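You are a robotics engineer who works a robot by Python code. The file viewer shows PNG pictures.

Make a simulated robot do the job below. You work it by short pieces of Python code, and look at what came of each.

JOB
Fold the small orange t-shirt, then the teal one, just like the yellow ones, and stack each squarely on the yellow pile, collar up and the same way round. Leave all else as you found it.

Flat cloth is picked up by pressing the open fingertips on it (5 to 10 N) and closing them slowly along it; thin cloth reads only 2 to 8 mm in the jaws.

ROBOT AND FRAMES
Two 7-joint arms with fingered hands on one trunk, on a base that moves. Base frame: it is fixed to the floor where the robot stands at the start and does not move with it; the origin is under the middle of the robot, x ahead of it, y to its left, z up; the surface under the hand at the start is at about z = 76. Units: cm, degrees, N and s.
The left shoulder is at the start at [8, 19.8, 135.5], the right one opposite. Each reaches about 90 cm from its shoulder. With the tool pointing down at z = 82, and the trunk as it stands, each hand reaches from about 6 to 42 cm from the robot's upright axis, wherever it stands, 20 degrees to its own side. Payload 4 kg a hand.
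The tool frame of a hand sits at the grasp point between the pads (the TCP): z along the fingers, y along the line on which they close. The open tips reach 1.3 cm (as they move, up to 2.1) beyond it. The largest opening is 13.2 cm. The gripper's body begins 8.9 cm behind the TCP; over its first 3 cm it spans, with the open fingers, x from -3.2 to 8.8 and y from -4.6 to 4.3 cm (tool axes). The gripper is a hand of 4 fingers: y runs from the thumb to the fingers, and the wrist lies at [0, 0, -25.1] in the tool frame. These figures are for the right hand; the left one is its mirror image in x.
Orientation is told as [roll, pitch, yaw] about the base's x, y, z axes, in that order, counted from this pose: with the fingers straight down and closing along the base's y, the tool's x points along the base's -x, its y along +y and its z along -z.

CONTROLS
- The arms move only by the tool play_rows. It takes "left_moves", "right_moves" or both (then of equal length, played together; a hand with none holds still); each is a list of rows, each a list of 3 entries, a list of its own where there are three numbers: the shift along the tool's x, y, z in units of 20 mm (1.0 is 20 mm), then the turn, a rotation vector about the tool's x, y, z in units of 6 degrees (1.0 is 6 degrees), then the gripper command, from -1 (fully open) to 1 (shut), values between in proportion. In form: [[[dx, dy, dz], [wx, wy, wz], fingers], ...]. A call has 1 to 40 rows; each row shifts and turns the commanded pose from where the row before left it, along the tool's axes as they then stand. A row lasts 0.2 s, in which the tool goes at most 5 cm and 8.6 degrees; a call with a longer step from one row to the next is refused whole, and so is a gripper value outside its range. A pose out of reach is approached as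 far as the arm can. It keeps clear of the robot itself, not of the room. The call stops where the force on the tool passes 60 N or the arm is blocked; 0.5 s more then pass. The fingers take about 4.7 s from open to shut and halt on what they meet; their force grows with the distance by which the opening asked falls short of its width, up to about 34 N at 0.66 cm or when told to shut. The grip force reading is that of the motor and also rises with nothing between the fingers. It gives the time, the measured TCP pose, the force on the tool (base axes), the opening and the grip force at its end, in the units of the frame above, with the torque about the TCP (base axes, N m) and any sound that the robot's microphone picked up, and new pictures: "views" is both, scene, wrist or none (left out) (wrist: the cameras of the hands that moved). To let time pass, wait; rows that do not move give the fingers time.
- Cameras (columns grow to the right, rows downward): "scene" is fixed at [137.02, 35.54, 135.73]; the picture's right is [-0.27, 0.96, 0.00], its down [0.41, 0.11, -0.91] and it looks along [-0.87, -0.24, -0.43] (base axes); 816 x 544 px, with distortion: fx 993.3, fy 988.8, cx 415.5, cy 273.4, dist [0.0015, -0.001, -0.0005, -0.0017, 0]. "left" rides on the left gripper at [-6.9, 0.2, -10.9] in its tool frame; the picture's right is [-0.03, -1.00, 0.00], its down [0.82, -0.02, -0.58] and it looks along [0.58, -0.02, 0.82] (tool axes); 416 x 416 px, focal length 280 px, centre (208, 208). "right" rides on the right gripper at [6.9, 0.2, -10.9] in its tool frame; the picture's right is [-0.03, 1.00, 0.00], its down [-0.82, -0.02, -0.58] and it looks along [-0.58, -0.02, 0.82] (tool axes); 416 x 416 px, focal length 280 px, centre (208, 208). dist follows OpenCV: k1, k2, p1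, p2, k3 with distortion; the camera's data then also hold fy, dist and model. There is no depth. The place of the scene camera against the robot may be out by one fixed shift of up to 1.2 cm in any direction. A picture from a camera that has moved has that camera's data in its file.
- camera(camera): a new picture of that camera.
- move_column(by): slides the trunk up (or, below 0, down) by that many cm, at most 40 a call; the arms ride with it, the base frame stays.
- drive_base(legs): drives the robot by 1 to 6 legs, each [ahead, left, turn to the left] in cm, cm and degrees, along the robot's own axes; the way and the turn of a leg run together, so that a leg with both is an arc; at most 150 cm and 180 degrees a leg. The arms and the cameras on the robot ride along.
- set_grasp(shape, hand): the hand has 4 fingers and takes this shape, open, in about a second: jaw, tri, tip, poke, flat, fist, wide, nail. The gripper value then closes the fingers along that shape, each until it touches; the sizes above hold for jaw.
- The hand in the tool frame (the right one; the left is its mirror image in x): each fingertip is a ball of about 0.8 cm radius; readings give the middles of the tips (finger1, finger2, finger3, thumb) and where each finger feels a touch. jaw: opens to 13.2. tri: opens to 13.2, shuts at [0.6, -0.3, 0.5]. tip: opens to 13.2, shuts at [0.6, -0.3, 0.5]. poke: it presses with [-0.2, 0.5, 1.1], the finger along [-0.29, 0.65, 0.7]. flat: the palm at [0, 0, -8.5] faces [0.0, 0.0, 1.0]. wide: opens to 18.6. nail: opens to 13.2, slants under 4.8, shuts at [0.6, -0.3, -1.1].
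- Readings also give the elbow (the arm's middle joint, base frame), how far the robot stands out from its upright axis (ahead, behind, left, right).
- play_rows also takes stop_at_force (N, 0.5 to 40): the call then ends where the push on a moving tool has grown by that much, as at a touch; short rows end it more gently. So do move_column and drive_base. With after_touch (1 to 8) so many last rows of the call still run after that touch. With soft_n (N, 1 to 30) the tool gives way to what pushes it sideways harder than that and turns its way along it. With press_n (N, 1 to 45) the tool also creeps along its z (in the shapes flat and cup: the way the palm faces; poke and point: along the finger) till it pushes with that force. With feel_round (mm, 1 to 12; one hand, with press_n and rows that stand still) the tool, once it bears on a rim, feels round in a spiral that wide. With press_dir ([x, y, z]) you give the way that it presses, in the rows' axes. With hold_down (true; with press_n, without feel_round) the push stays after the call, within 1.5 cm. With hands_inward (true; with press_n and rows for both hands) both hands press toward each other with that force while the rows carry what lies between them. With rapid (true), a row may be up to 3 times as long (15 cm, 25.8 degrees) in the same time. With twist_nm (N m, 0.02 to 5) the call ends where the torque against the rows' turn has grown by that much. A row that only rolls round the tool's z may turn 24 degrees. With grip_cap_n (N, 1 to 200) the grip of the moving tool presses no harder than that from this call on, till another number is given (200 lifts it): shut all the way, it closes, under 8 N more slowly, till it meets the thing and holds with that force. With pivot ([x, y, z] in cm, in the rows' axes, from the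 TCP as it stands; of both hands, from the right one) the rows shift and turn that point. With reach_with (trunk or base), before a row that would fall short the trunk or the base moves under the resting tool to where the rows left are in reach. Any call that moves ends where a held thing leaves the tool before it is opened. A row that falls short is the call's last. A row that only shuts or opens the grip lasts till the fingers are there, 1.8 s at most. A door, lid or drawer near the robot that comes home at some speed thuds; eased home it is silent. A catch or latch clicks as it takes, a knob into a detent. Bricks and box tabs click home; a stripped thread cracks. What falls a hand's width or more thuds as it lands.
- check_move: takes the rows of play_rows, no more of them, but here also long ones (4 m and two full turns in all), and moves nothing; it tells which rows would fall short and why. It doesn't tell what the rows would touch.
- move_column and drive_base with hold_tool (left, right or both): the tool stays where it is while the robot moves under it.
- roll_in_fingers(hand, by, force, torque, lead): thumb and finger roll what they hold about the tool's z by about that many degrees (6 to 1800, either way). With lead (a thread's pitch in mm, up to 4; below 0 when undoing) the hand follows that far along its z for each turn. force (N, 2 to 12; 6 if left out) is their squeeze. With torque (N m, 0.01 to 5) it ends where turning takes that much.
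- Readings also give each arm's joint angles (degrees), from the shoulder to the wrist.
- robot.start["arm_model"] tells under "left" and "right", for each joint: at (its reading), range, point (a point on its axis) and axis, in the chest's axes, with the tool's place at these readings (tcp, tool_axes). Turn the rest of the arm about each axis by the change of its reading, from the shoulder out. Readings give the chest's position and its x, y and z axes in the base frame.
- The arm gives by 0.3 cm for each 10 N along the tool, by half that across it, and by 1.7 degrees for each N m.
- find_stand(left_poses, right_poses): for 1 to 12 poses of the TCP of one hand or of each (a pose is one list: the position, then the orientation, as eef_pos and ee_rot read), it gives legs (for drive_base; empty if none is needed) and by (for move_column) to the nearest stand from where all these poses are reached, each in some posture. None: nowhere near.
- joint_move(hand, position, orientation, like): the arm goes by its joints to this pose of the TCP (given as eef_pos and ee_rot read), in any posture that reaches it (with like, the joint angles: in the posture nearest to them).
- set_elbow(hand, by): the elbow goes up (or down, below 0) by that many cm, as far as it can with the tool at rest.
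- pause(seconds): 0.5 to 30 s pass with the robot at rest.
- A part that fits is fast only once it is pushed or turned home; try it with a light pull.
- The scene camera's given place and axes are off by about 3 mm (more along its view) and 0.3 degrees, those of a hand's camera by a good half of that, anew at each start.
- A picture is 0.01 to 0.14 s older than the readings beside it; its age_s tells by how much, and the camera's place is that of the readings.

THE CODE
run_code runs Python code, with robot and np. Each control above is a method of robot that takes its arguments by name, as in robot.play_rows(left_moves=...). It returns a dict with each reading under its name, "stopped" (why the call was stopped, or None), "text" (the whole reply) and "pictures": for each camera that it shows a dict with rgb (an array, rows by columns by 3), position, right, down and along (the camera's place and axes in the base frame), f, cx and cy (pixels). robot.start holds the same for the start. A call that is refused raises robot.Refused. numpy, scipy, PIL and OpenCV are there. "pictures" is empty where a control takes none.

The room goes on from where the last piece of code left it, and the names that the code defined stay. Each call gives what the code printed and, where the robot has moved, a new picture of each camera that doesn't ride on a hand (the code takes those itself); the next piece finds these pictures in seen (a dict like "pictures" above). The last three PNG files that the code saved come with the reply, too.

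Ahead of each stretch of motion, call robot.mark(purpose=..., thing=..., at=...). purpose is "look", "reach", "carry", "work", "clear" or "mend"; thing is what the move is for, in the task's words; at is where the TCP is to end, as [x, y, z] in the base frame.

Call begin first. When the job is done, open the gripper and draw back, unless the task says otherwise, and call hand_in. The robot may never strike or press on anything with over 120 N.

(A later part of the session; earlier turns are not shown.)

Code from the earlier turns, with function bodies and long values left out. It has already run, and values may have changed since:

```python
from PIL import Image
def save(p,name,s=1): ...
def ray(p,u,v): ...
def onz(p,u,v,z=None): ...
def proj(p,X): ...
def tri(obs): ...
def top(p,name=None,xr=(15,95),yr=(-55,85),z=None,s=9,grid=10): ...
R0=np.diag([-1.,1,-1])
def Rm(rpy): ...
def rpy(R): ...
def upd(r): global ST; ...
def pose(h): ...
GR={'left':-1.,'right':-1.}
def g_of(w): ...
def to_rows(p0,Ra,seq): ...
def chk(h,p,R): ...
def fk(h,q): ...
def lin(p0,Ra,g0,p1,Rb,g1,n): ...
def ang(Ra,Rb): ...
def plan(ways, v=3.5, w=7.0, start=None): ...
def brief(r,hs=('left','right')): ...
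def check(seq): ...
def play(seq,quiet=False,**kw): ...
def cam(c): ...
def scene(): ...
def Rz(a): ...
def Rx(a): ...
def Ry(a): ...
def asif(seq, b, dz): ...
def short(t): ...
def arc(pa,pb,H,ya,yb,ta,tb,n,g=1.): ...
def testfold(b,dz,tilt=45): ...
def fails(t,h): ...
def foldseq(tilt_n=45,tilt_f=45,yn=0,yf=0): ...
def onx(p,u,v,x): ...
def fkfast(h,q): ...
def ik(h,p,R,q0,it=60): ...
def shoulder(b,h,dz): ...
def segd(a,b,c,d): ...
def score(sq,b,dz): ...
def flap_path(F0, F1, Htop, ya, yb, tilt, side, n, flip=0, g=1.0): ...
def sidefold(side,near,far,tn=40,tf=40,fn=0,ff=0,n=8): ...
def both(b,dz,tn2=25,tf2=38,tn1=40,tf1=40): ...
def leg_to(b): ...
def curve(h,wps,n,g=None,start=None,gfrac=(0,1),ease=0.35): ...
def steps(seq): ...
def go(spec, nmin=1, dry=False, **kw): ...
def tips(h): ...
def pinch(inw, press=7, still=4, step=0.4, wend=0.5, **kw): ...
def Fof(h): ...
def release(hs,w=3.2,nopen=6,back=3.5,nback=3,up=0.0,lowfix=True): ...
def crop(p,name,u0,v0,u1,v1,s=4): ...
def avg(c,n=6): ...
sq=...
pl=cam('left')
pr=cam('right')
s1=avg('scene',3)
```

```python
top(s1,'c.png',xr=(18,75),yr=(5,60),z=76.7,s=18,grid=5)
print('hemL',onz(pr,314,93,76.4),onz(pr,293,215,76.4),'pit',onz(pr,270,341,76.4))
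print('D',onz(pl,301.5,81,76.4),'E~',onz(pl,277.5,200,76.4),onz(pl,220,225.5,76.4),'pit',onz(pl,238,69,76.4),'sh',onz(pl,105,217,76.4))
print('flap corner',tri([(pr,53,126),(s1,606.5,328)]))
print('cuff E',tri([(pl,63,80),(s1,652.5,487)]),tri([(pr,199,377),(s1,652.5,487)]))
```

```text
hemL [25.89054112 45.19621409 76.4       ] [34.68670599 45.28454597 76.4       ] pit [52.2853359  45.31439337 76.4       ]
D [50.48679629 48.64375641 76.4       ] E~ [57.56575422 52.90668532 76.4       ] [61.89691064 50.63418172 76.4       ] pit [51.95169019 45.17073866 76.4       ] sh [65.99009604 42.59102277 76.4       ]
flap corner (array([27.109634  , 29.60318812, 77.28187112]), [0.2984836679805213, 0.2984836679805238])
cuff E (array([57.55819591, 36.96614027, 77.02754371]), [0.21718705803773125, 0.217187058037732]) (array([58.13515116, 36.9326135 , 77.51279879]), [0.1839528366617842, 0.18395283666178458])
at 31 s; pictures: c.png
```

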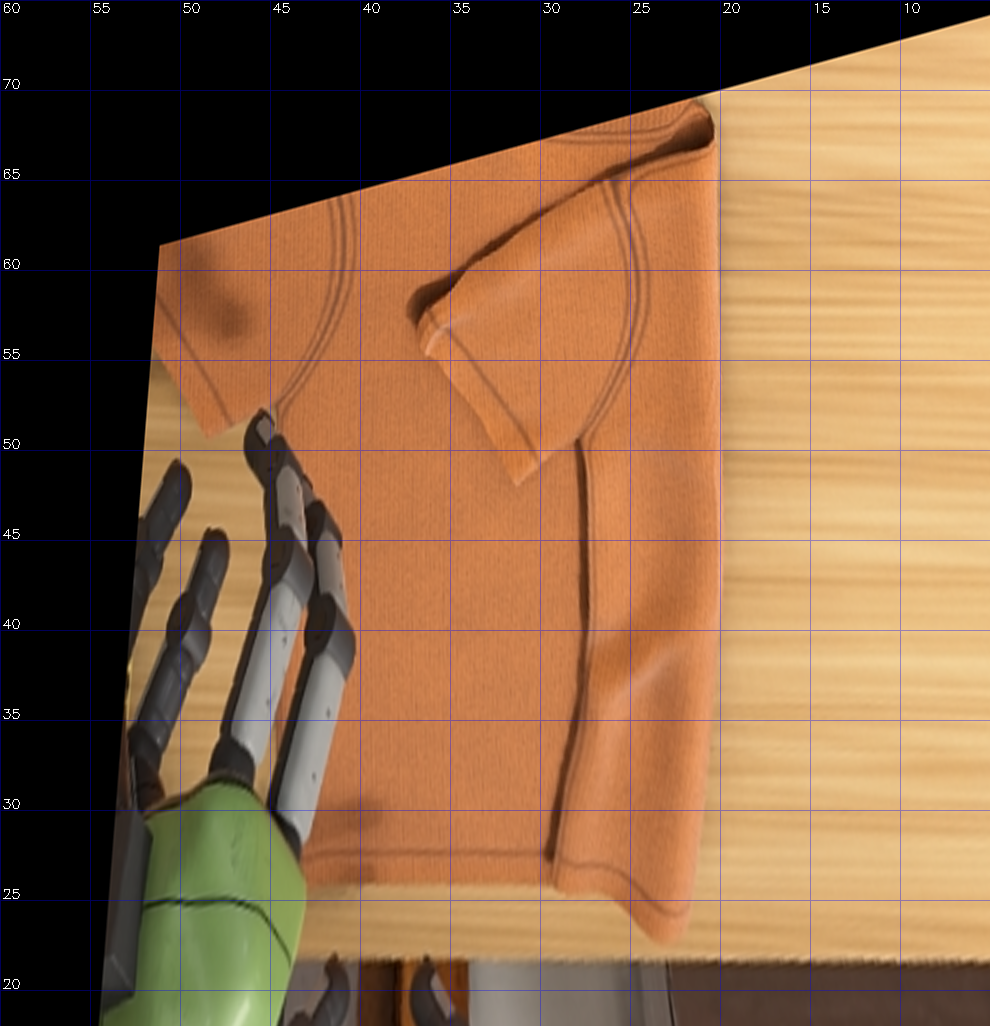

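```python
robot.mark(purpose='reach',thing='orange t-shirt, left side',at=[28.7,42.35,77.8])
r=go({'left':([((57.7,49.1,80.2),(0,0,211)),((57.8,49.3,78.0),None)],None),'right':([((28.7,42.2,80.2),(0,0,0)),((28.7,42.35,78.0),None)],None)},nmin=6)
r=pinch({'left':(0.515,-0.857,0),'right':(0,-1,0)})
FN0=pose('right')[0]*[1,1,0]+[0,0,77.1]; FF0=pose('left')[0]*[1,1,0]+[0,0,77.1]
fold2={'right':flap_path(FN0,(28.9,34.8,79.0),2.0,0,0,27,1,14,0),'left':flap_path(FF0,(58.3,28.7,79.5),7.6,31,-31,40,1,14,180)}
t=check(fold2); print(steps(fold2),short(t))
if 'every row' in t and min(r['left_gripper_force'],r['right_gripper_force'])>20:
    robot.mark(purpose='work',thing='orange t-shirt, left side',at=[28.9,34.6,79.4])
    r=play(fold2)
pl=cam('left');pr=cam('right'); save(pl,'a.png',2); save(pr,'b.png',2)
s1=scene(); top(s1,'c.png',xr=(18,75),yr=(5,60),z=76.7,s=16,grid=5)
```

```text
t 33.2 stopped: None
  left [57.87, 49.24, 77.97] [-0.3, 0.0, -148.9] F [-0.5, -0.3, 0.3] w 3.33 gf 0.2 q [32.1, -29.9, 42.6, 87.7, 43.7, -125.1, -3.0] el [27.8, 55.5, 101.2]
  right [28.73, 42.28, 78.01] [0.1, 0.1, 0.0] F [-0.4, 1.1, 1.8] w 2.91 gf 0.0 q [-73.5, -27.3, 43.9, 83.5, 136.6, 124.4, 75.9] el [1.9, 27.2, 101.4]
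t 36.4 stopped: None
  left [58.55, 48.12, 77.3] [-0.3, 0.2, -148.9] F [-1.3, 2.6, 6.7] w 1.41 gf 34.5 q [30.1, -27.7, 41.6, 85.3, 42.4, -123.3, -2.1] el [28.7, 55.3, 101.1]
  right [28.71, 41.24, 77.28] [0.2, -0.1, 0.0] F [-0.7, 3.6, 7.1] w 1.41 gf 34.0 q [-71.7, -27.9, 42.8, 83.9, 137.8, 122.5, 75.2] el [1.4, 26.9, 101.3]
{'right': (np.float64(0.84), np.float64(1.93), 14), 'left': (np.float64(2.13), np.float64(6.9), 14)} every row is in reach
t 40.4 stopped: None
  right [28.91, 34.39, 79.15] [27.0, 0.0, 0.1] F [0.8, 0.1, 3.3] w 1.35 gf 33.7 q [-36.2, -28.8, 33.7, 93.7, 162.4, 126.4, 41.9] el [-1.6, 27.4, 100.6]
  left [58.12, 28.43, 79.71] [-39.4, 0.2, 148.8] F [-0.1, 0.9, 1.8] w 1.38 gf 34.3 q [-18.7, 3.0, 42.3, 39.2, 14.4, -132.3, -12.6] el [36.0, 41.6, 105.7]
at 40 s; pictures: scene, a.png, b.png, c.png
```

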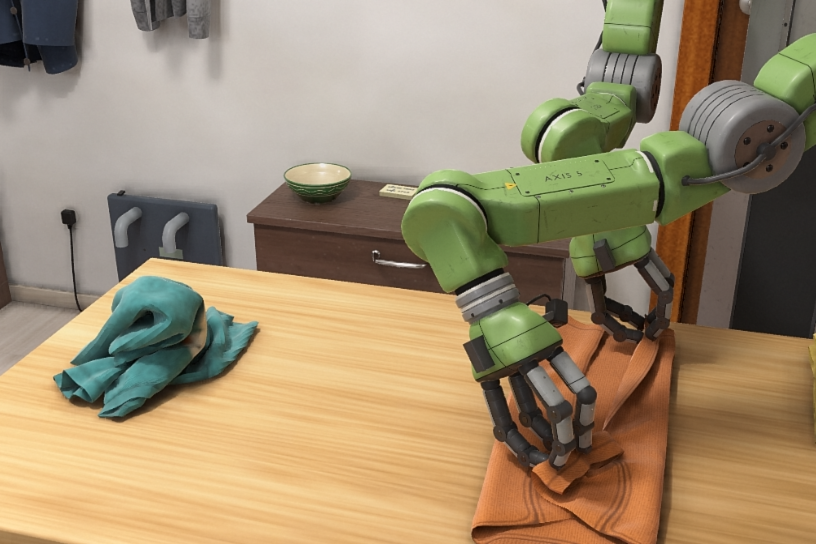

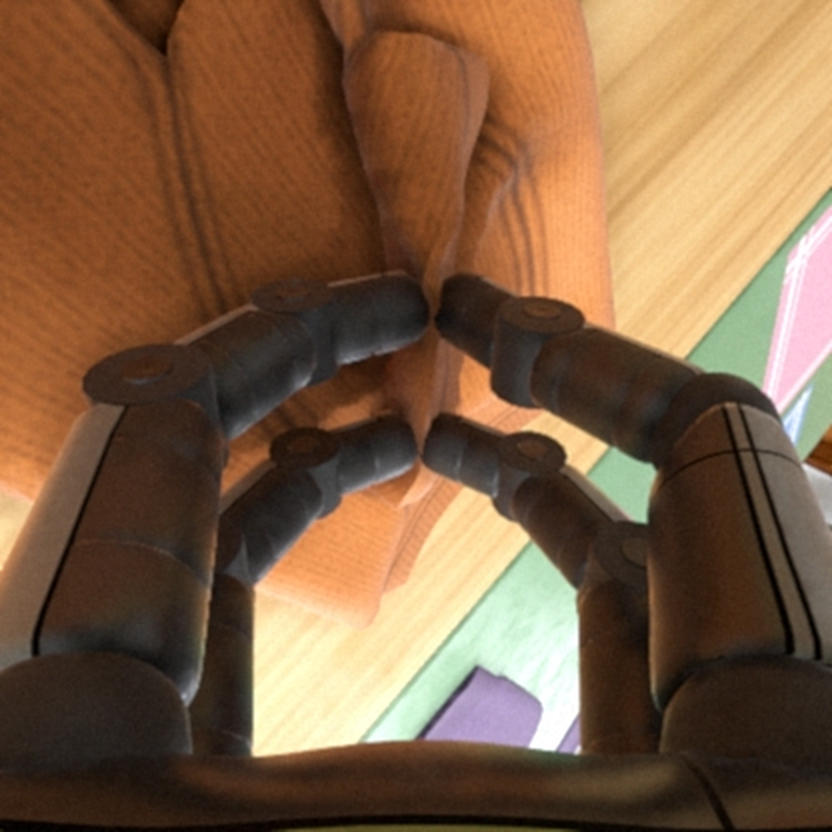

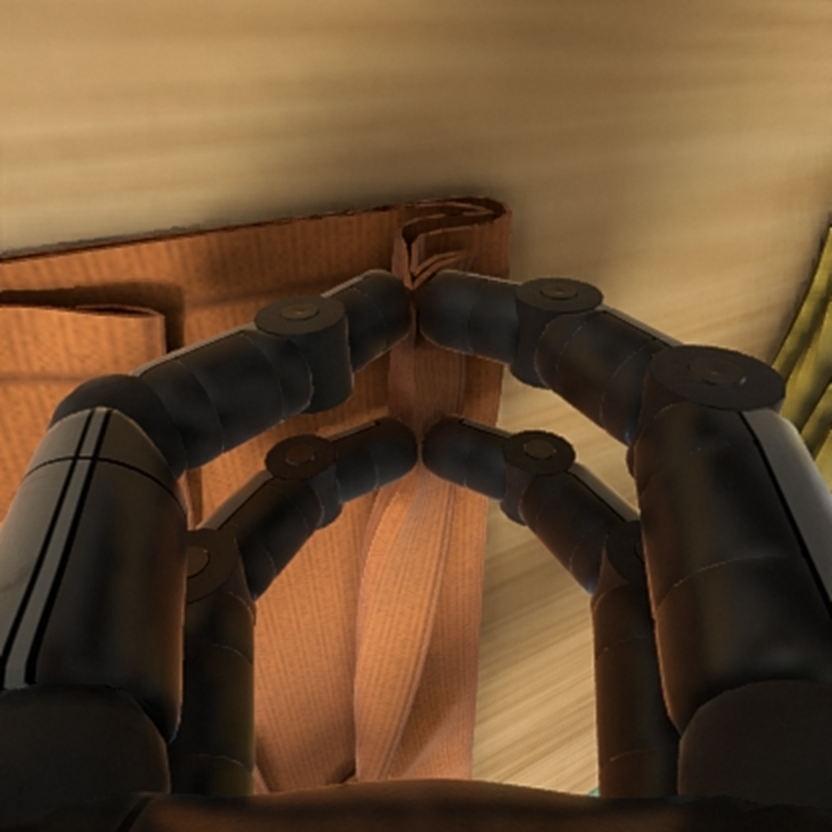

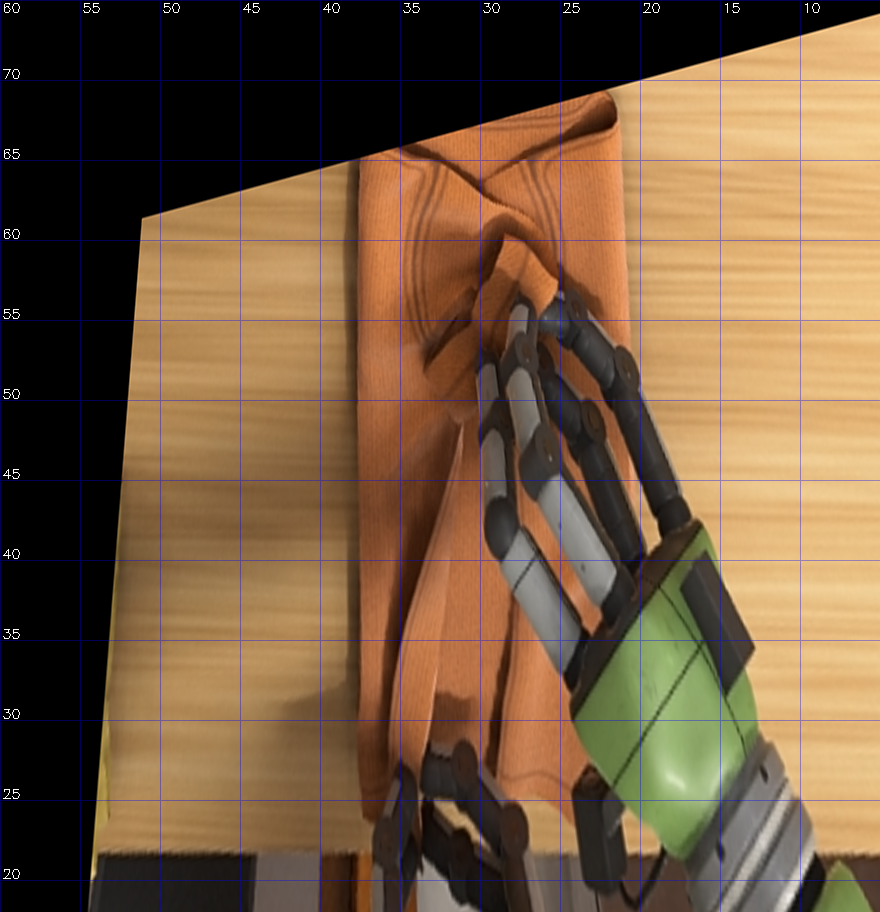

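```python
robot.mark(purpose='work',thing='orange t-shirt, left side',at=[29.2,35.6,79.2])
pR,RR=pose('right');pL,RL=pose('left')
sq={'right':lin(pR,RR,1,pR+[0,0.8,0],RR,1,2),'left':lin(pL,RL,1,pL+[0,0.6,0],RL,1,2)}
sq['right']+=curve('right',[((29.2,35.9,79.6),(0,0,0))],10,g=g_of(4.0),start=sq['right'][-1],gfrac=(0,0.8))
sq['left']+=curve('left',[((59.0,29.6,80.0),(0,0,153))],10,g=g_of(5.5),start=sq['left'][-1],gfrac=(0,0.9))
print(steps(sq),short(check(sq)))
r=play(sq)
pl=cam('left');pr=cam('right'); save(pl,'a.png',2); save(pr,'b.png',2)
s1=avg('scene',3); crop(s1,'c.png',450,295,720,544,4)
```

```text
{'right': (np.float64(0.4), np.float64(3.22), 12), 'left': (np.float64(0.3), np.float64(4.72), 12)} every row is in reach
t 43.3 stopped: None
  right [29.2, 36.0, 79.64] [0.2, 0.1, 0.1] F [-0.4, -0.5, 0.9] w 3.84 gf 0.2 q [-62.2, -28.3, 38.6, 93.3, 132.9, 130.5, 60.6] el [0.1, 26.5, 101.1]
  left [59.03, 29.65, 80.05] [-0.2, -0.1, 153.0] F [-0.4, -1.5, -0.9] w 5.43 gf 0.1 q [3.5, -15.9, 54.7, 58.9, 41.2, -120.9, -34.9] el [35.6, 49.6, 104.8]
at 43 s; pictures: scene, a.png, b.png, c.png
```

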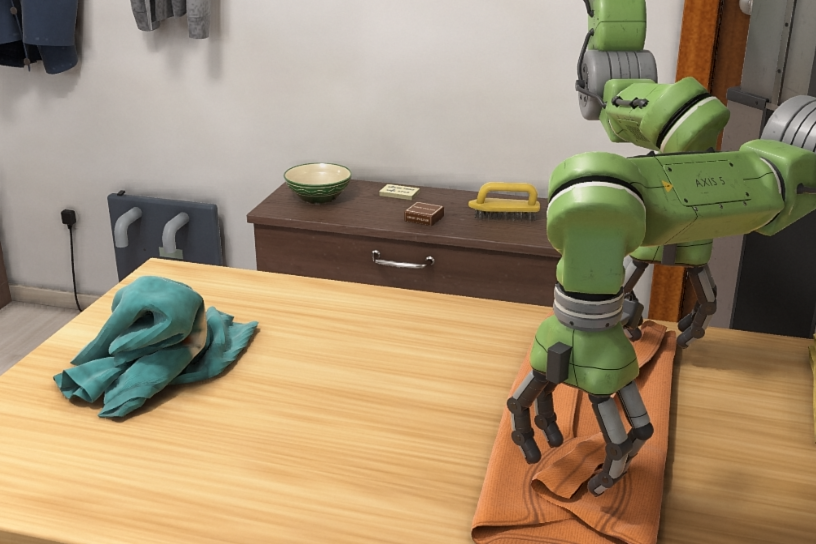

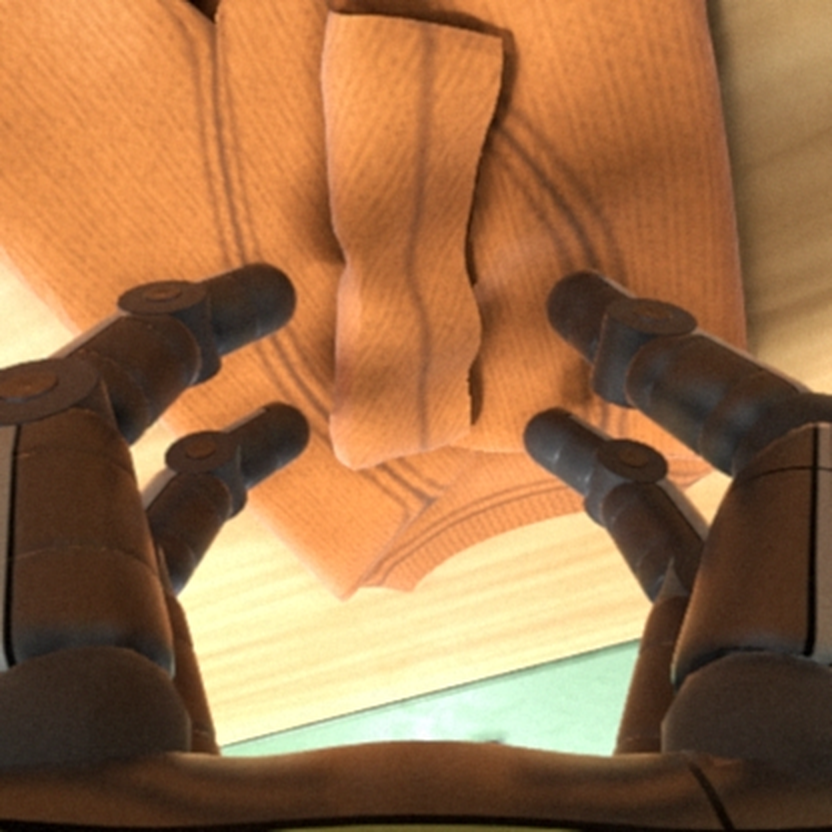

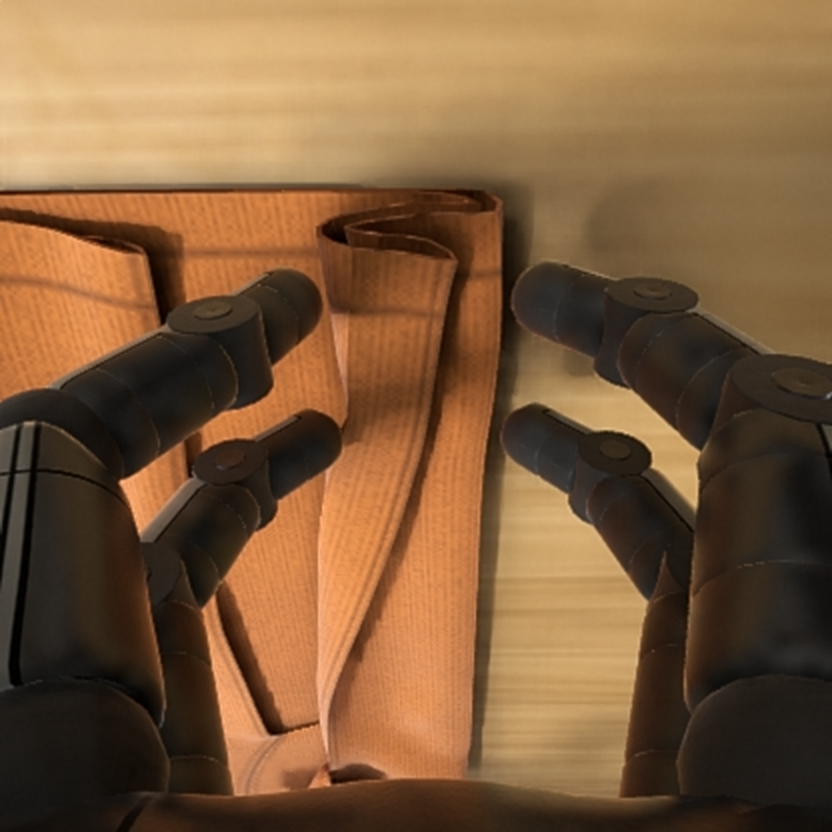

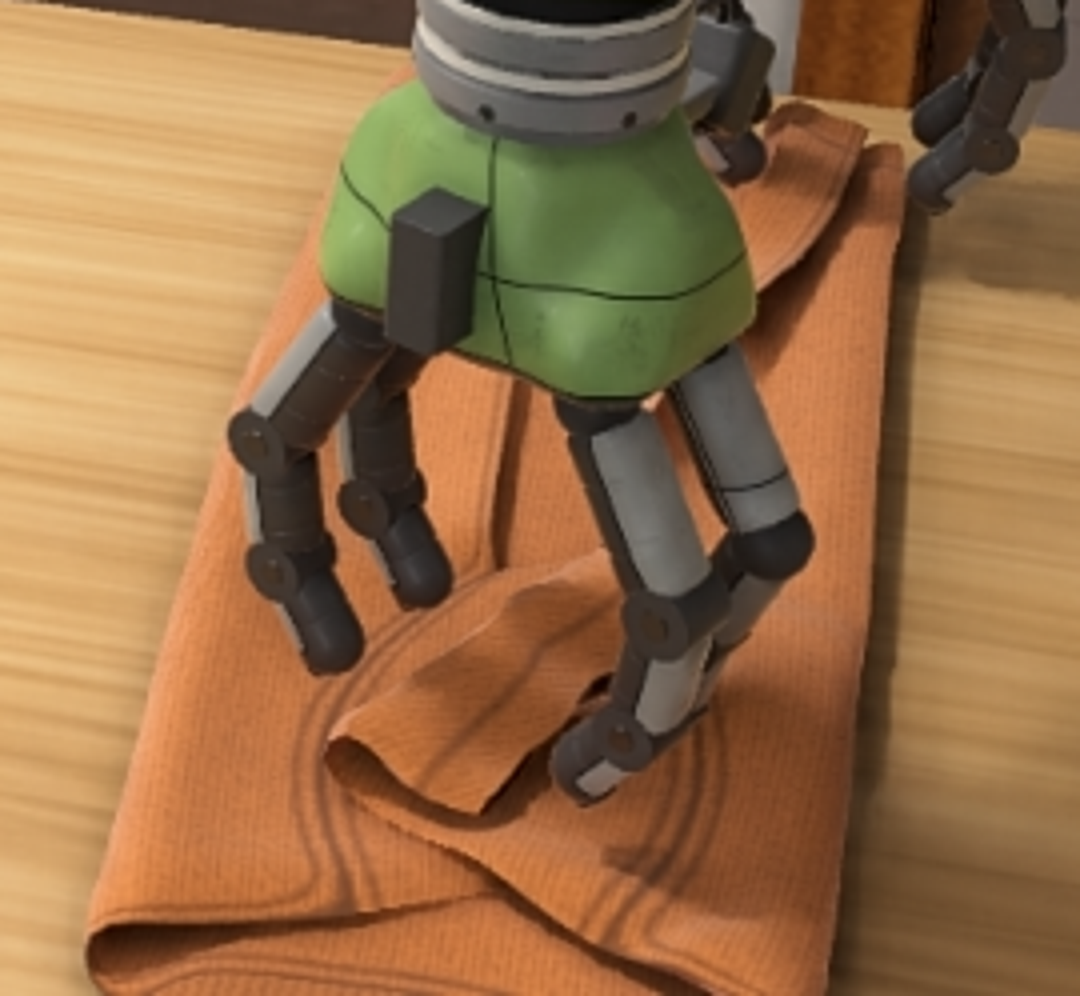

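```python
print('hem edge',tri([(s1,666.3,327.3),(pr,229,130.5)]),'loop',tri([(s1,675.5,332),(pr,251,101)]))
print('cuff E',tri([(s1,570.5,498),(pl,235,222)]),'roll',tri([(s1,532,483),(pl,174,233)]))
print('D',onz(pl,251,19,78.0),onz(pl,251,19,78.5))
print(tips('left').round(1),tips('right').round(1))
```

```text
hem edge (array([26.84383109, 36.70354718, 78.4463833 ]), [0.2589285921174847, 0.25892859211748753]) loop (array([25.85559937, 37.80444449, 77.45658144]), [0.2000352739466959, 0.20003527394671003])
cuff E (array([62.58358604, 29.5872177 , 78.07427184]), [0.028025735314102858, 0.028025735314097303]) roll (array([61.64613396, 25.9441523 , 78.27071101]), [0.14447240399257583, 0.1444724039925728])
D [53.7676887  33.91297867 78.        ] [53.7299401 33.8584235 78.5      ]
[[55.9 27.3 79.4]
 [59.  25.7 79.6]
 [62.3 32.  79.4]
 [59.  33.6 79.6]] [[27.4 38.7 79. ]
 [31.  38.8 79.1]
 [31.  33.2 79.1]
 [27.3 33.1 79. ]]
at 43 s; pictures: none, as the robot has not moved
```

```python
def by_tip(T,R,w,d):
    # TCP pose that puts the middle of the trailing tips (opposite to direction d) at T
    s=-np.sign(R[:,1]@np.array(d,float)); return np.array(T,float)-R@np.array([0,s*(w/2+0.8),0.5])
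robot.mark(purpose='work',thing='orange t-shirt, smooth the left flap',at=[29.5,27.5,79.5])
Rn=Rx(-12)@R0; Rf=Rz(-28)@Rx(-11)@R0@Rz(180); dn=np.array([0,-1,0]); df=np.array([-0.47,-0.883,0])
wn,wf=3.84,5.43
Tn=np.array([29.5,38.2,78.3]); Tf=np.array([60.0,32.3,78.2])
sq={'right':lin(*pose('right'),GR['right'],by_tip(Tn,Rn,wn,dn),Rn,GR['right'],3),'left':lin(*pose('left'),GR['left'],by_tip(Tf,Rf,wf,df),Rf,GR['left'],3)}
sq['right']+=lin(*sq['right'][-1],by_tip(Tn+dn*8.0+[0,0,-0.15],Rn,wn,dn),Rn,GR['right'],10)
sq['left']+=lin(*sq['left'][-1],by_tip(Tf+df*9.8+[0,0,0.25],Rf,wf,df),Rf,GR['left'],10)
sq['right']+=curve('right',[((29.5,25.5,83),None),((29.5,24,87),(0,0,0))],5,start=sq['right'][-1],ease=0.1)
sq['left']+=curve('left',[((53,20,83),None),((52,24,91),(0,0,165))],5,start=sq['left'][-1],ease=0.1)
t=check(sq); print(steps(sq),short(t))
if 'every row' in t:
    r=play(sq)
    pl=cam('left');pr=cam('right'); save(pl,'a.png',2); save(pr,'b.png',2)
    s1=avg('scene',3); top(s1,'c.png',xr=(18,75),yr=(5,55),z=77,s=18,grid=5)
```

```text
{'right': (np.float64(2.31), np.float64(4.17), 18), 'left': (np.float64(2.67), np.float64(4.92), 18)} every row is in reach
t 48.2 stopped: None
  right [29.42, 24.01, 87.04] [-0.4, 0.0, 0.0] F [-0.3, 0.1, -0.3] w 3.84 gf 0.0 q [-38.6, -38.8, 57.9, 93.2, 120.2, 147.0, 25.0] el [-0.1, 27.1, 104.0]
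  left [51.92, 23.91, 90.92] [-0.1, -0.1, 165.1] F [-0.5, -0.3, -0.6] w 5.46 gf 0.0 q [-9.8, -25.0, 79.9, 53.7, 53.5, -139.5, 2.6] el [34.1, 48.2, 109.8]
at 48 s; pictures: scene, a.png, b.png, c.png
```

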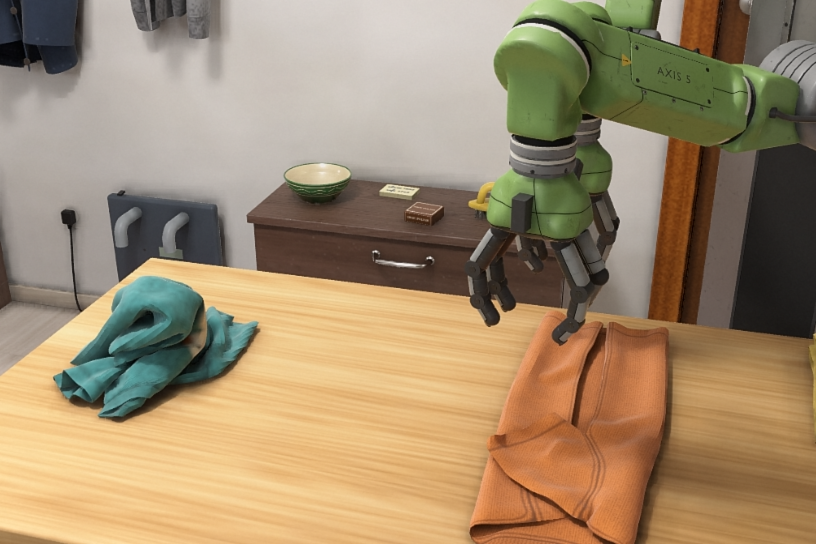

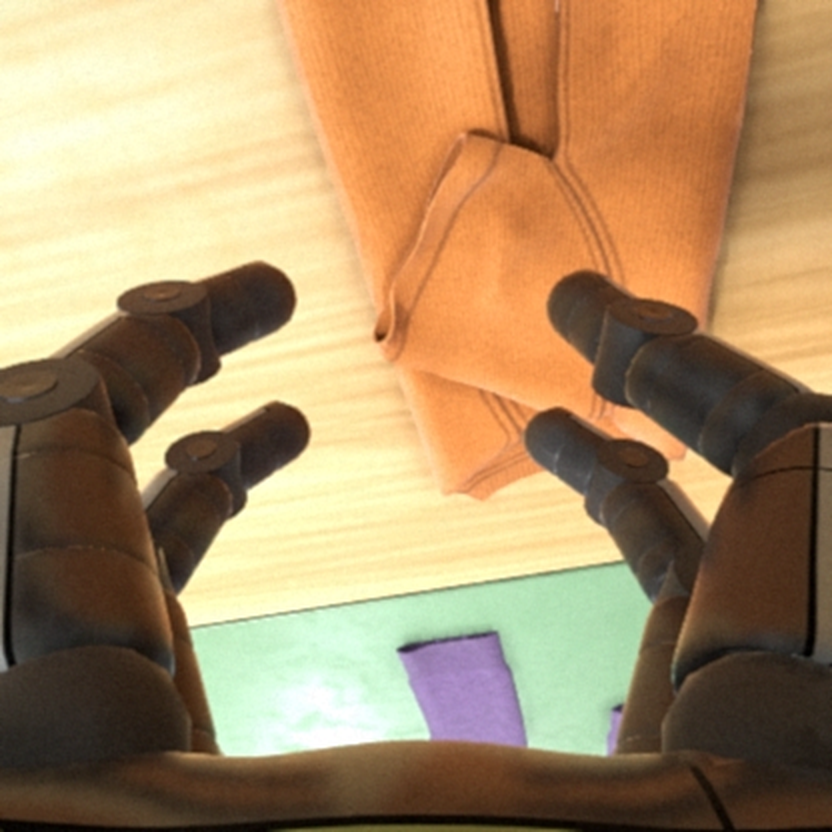

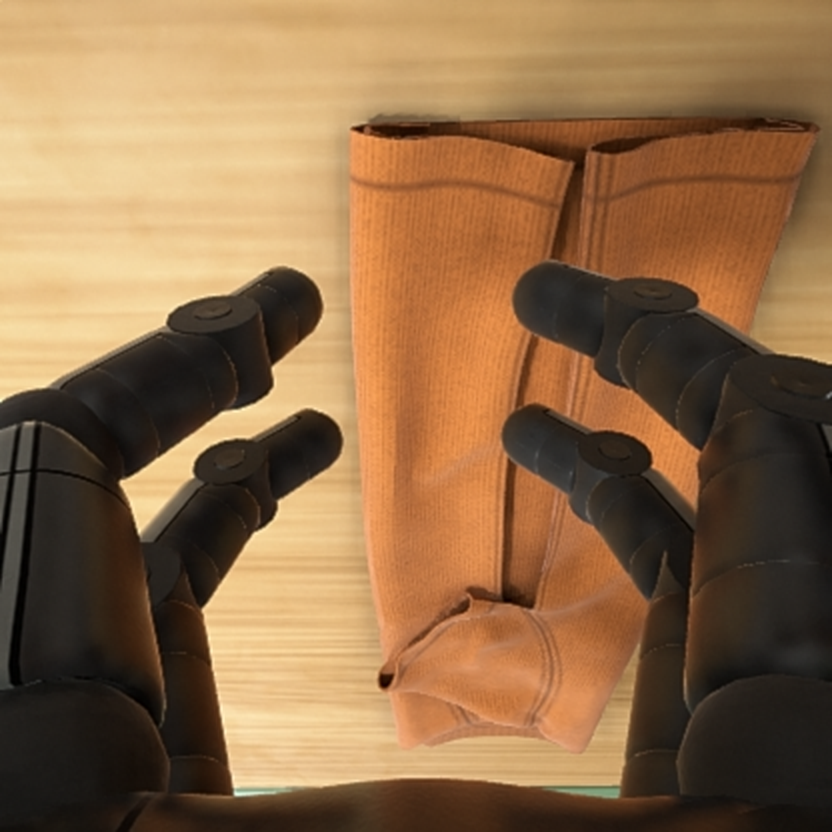

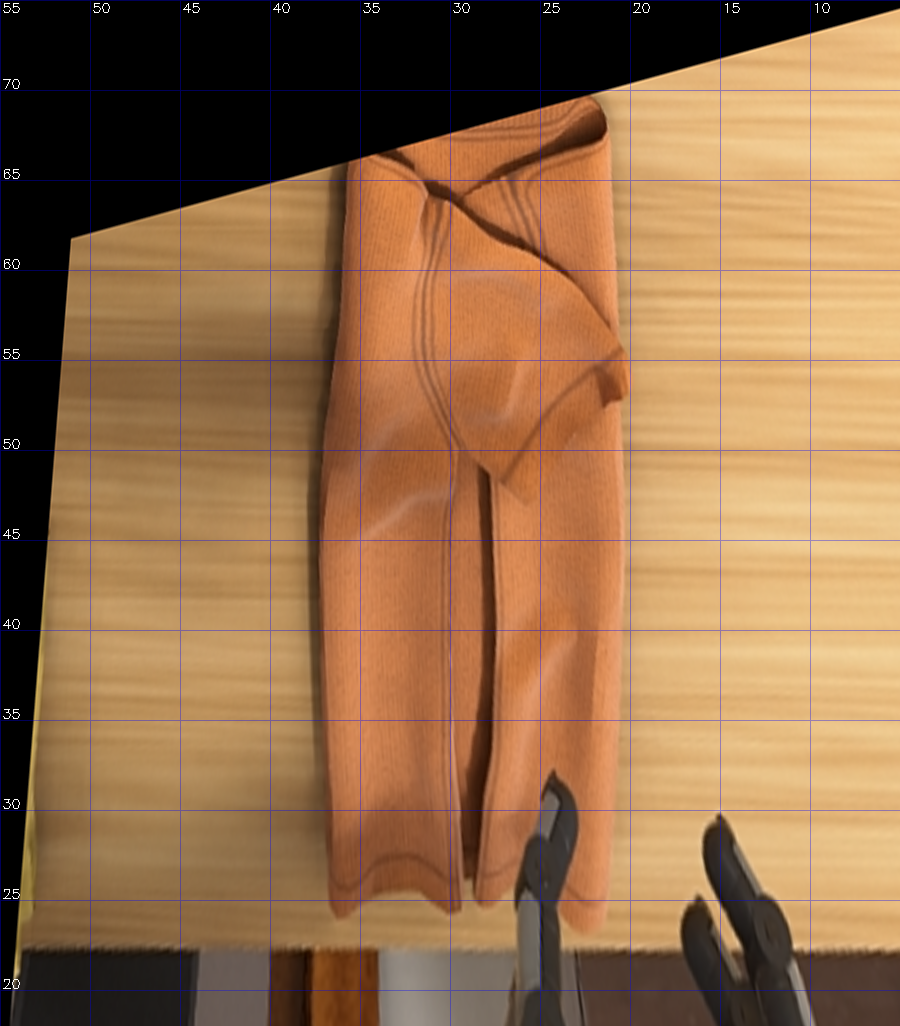

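```python
robot.mark(purpose='mend',thing='orange t-shirt, width at the collar end',at=[63.8,28.2,78.3])
r=go({'left':([((62.5,28,85),(0,0,180)),((63.8,28.2,82),None)],g_of(8.1))})
pl2=cam('left'); save(pl2,'a.png',2.5); s2=avg('scene',3)
top(pl2,'b.png',xr=(50,75),yr=(15,42),z=77.5,s=30,grid=5)
```

```text
t 50.4 stopped: None
  left [63.83, 28.17, 82.08] [-0.1, 0.0, 179.9] F [-0.9, 0.0, 0.2] w 8.07 gf 0.1 q [6.2, -6.7, 57.1, 47.3, 41.3, -120.8, -10.8] el [39.5, 47.1, 106.8]
at 50 s; pictures: scene, a.png, b.png
```

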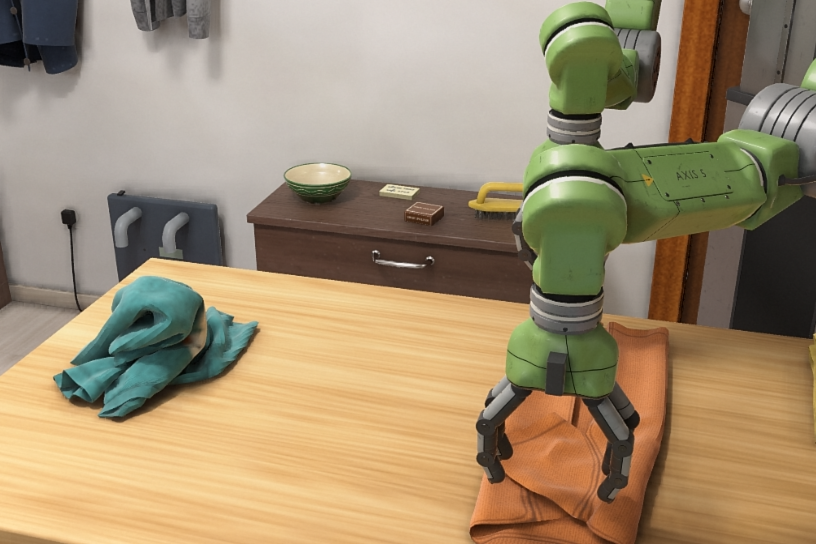

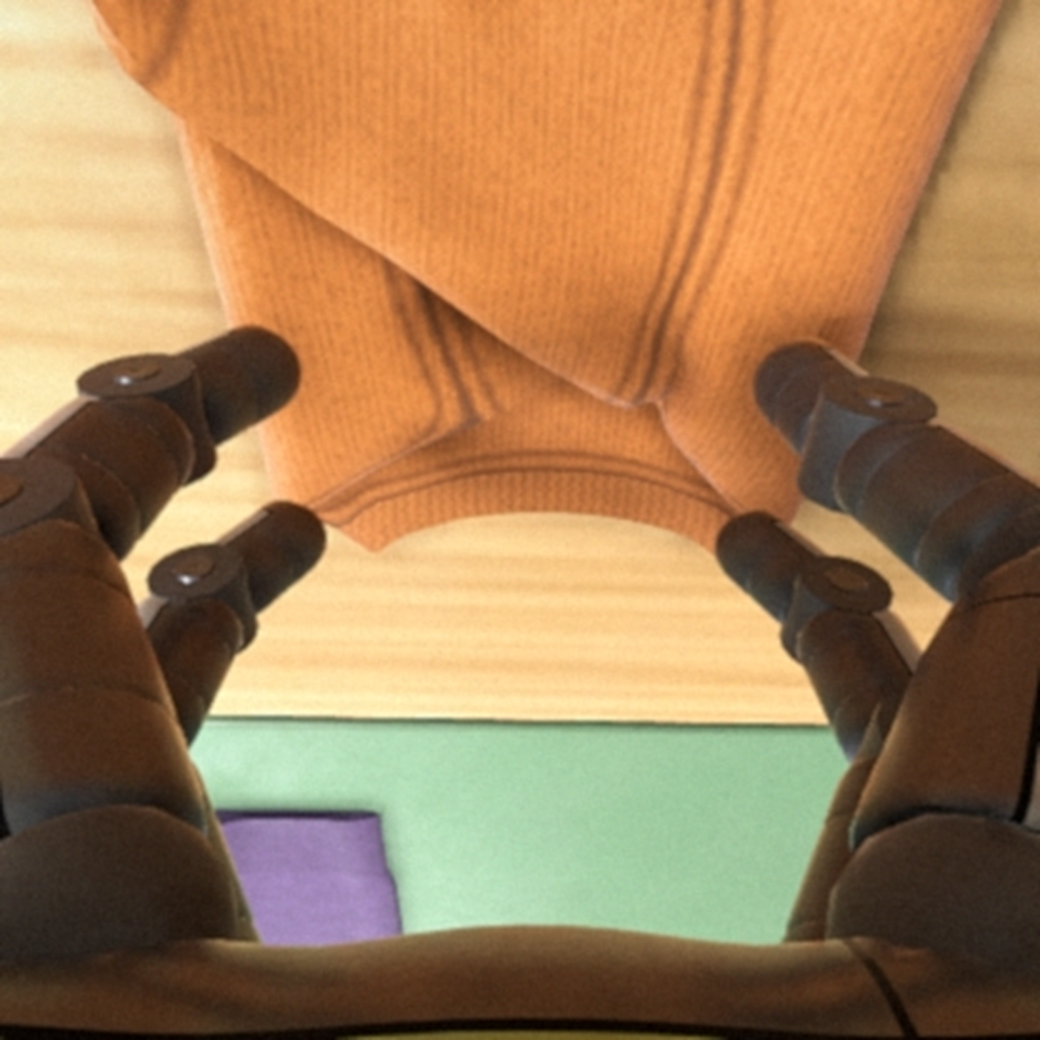

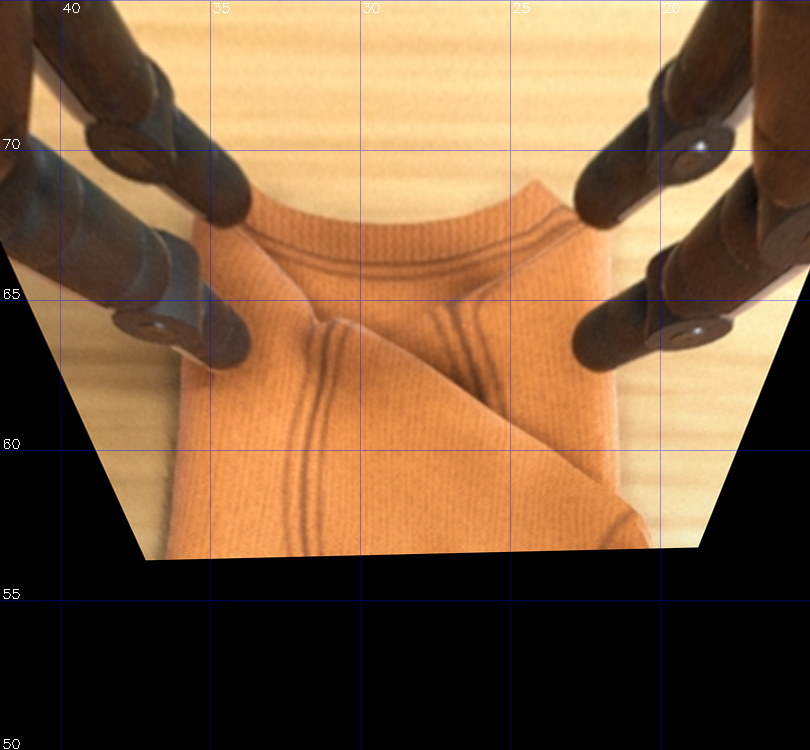

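```python
Rl=Rm((0,0,180))
sq={'left':curve('left',[((63.3,28.15,78.1),Rl)],5)}
sq['left']+=lin(*sq['left'][-1],(63.8,28.9,78.1),Rl,-1,10)
sq['left']+=[sq['left'][-1]]
sq['left']+=curve('left',[((63.8,29,82),None),((58,32,88),None)],5,start=sq['left'][-1],ease=0.1)
r=play(sq)
pl2=cam('left'); save(pl2,'a.png',2); s2=avg('scene',3)
top(pl2,'b.png',xr=(45,75),yr=(15,42),z=77,s=30,grid=5); top(s2,'c.png',xr=(18,75),yr=(5,55),z=77,s=18,grid=5)
```

```text
t 57.3 stopped: None
  left [57.92, 31.94, 87.95] [0.0, 0.2, 179.9] F [1.3, -0.5, 0.2] w 13.14 gf 0.0 q [5.2, -28.0, 74.7, 60.2, 50.9, -135.9, -0.2] el [34.3, 51.0, 107.7]
at 57 s; pictures: scene, a.png, b.png, c.png
```

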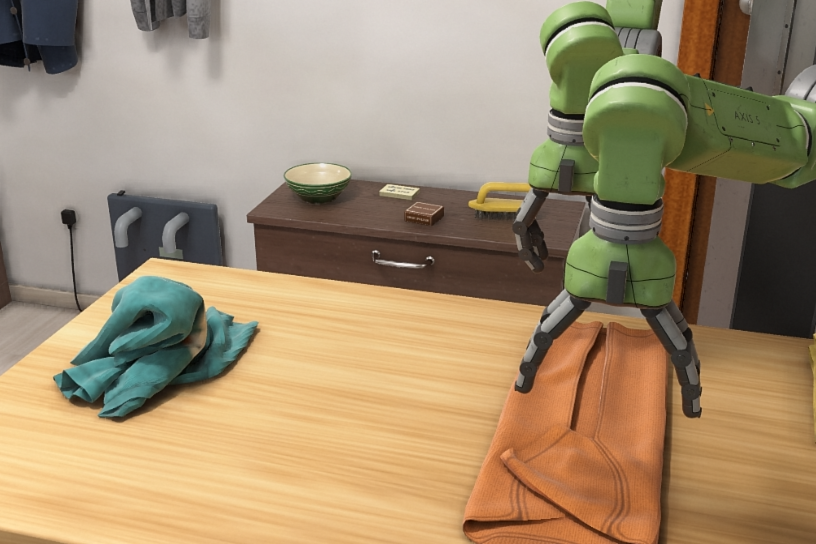

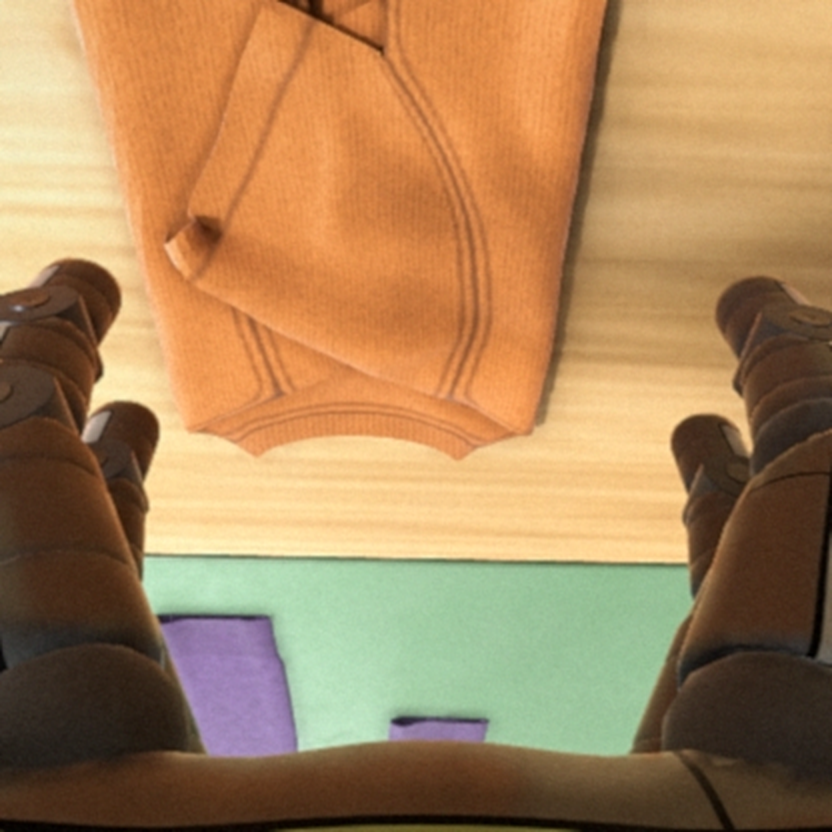

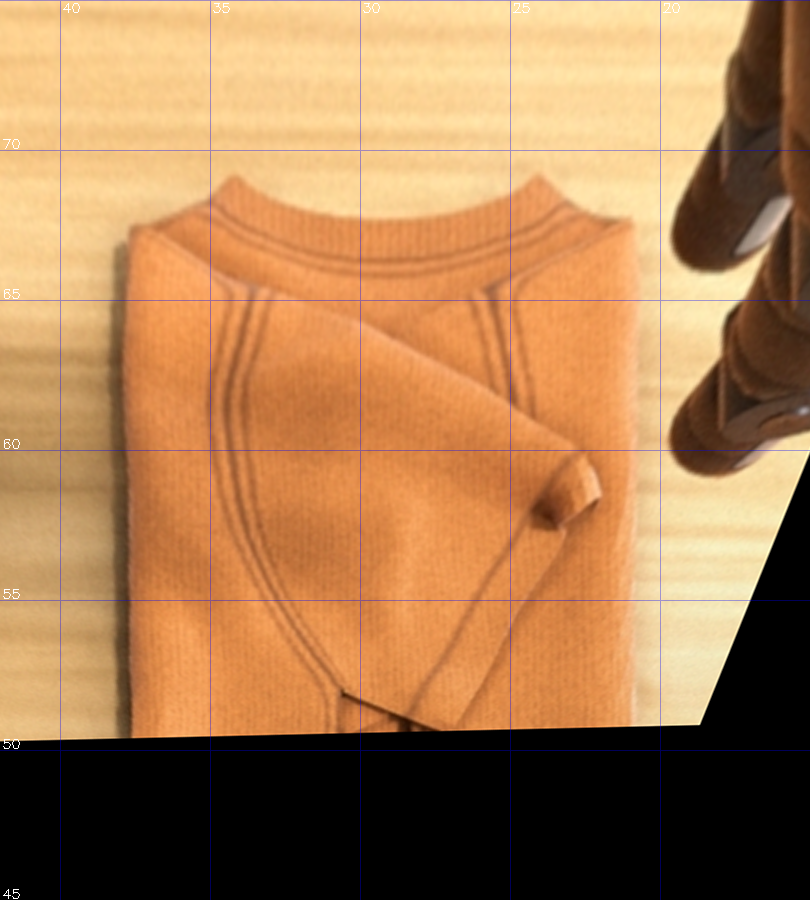

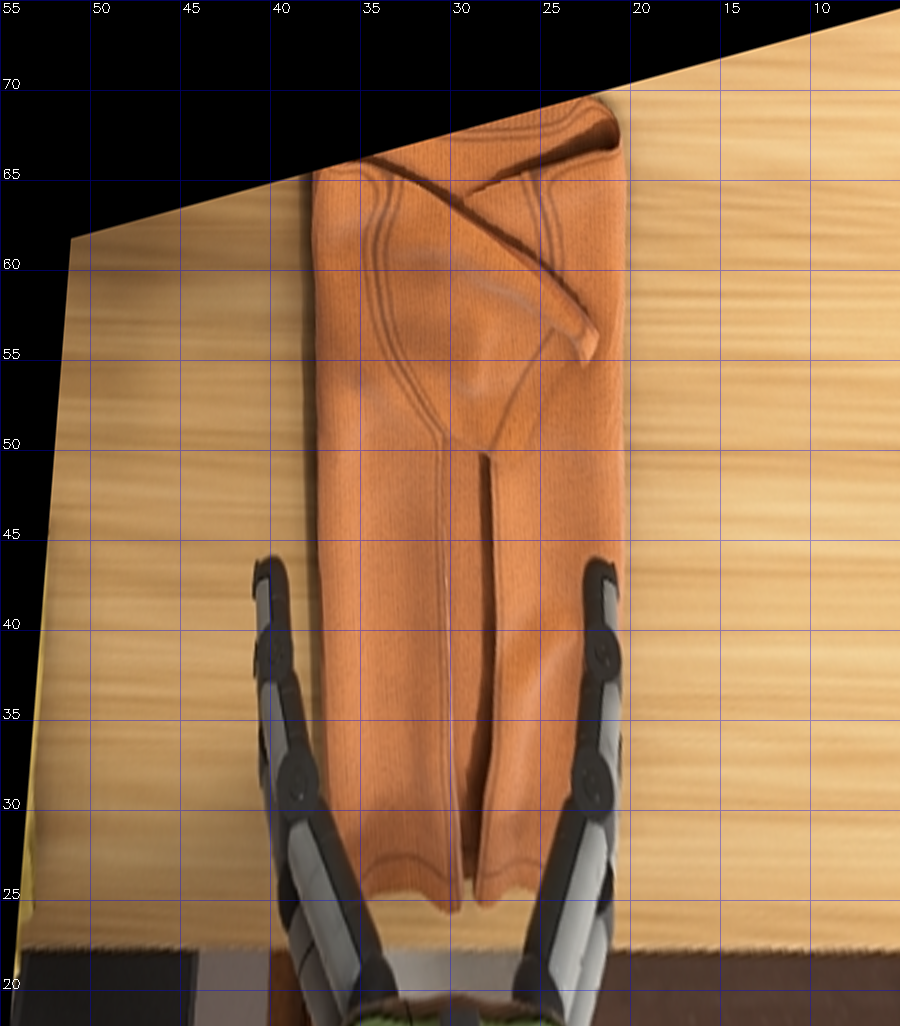

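```python
def xfold(F0,F1,H,tilt,n,yaw=90,t0=0.35,g=1.):
    # fold along x; the fingers end up pointing back to the fold line
    out=[];F0=np.array(F0,float);F1=np.array(F1,float); sg=np.sign(F1[0]-F0[0])
    for i in range(1,n+1):
        t=i/n; s=0.85*(1-np.cos(np.pi*t))/2+0.15*t
        F=F0+(F1-F0)*s; F[2]+=H*np.sin(np.pi*t)
        R=Ry(sg*tilt*np.clip((t-t0)/(1-t0),0,1))@Rz(yaw)@R0
        out.append((F-0.5*R[:,2],R,g))
    return out
spec={'left':([((36,30,86),(0,0,110)),((29.4,29.1,81.5),(0,0,90))],g_of(3.1)),'right':([((28,6,91),None),((27,-2,93),(0,0,-25))],None)}
sq=go(spec,dry=True)
ext={'left':[sq['left'][8],sq['left'][-1],(np.array([29.4,29.1,77.8]),Rm((0,0,90)),0)]+xfold((30.65,29.1,77.3),(62.9,29.2,80.2),13,32,10)}
ext['right']=[sq['right'][8]]+[sq['right'][-1]]*(len(ext['left'])-1)
print(short(check(ext)))
```

```text
rows 18 every row is in reach
left fingertips at the last pose, as now bent (base frame): [[22.0, 30.8, 81.0], [22.0, 27.2, 81.0], [36.8, 27.2, 81.0], [36.8, 30.9, 81.0]]
right fingertips at the last pose, as now bent (base frame): [[26.6, 1.2, 92.3], [29.8, -0.3, 92.3], [27.5, -5.4, 92.4], [24.1, -3.8, 92.3]]
every row is in reach
at 57 s; pictures: scene
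```

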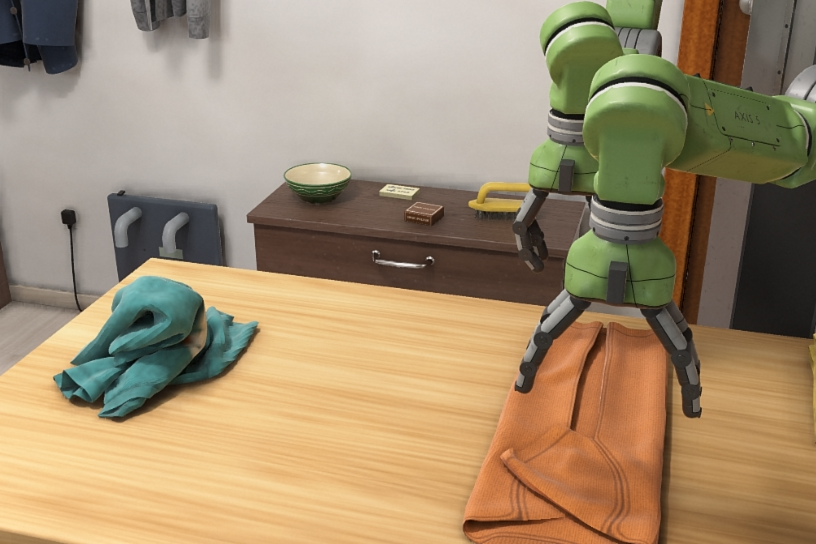

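```python
robot.mark(purpose='reach',thing='orange t-shirt, hem',at=[29.4,29.1,78.2])
r=play(sq)
pl=cam('left');pr=cam('right'); save(pl,'a.png',2); save(pr,'b.png',2)
top(pl,'c.png',xr=(20,42),yr=(15,42),z=77,s=30,grid=5)
print(tips('left').round(1))
```

```text
t 61.5 stopped: None
  left [29.35, 28.92, 81.48] [0.2, 0.1, 90.3] F [0.1, -0.5, 0.5] w 2.97 gf 0.0 q [-45.0, -45.7, 59.8, 86.9, 44.5, -125.7, -46.2] el [28.9, 59.7, 104.4]
  right [26.99, -2.05, 92.87] [0.4, 0.1, -24.9] F [0.8, 0.9, 1.5] w 3.84 gf 0.2 q [4.7, -22.3, 75.9, 60.5, 117.0, 151.9, 2.8] el [7.6, 20.0, 108.9]
[[27.1 30.7 81. ]
 [27.2 27.1 80.9]
 [31.5 27.2 81. ]
 [31.7 30.7 81. ]]
at 61 s; pictures: scene, a.png, b.png, c.png
```

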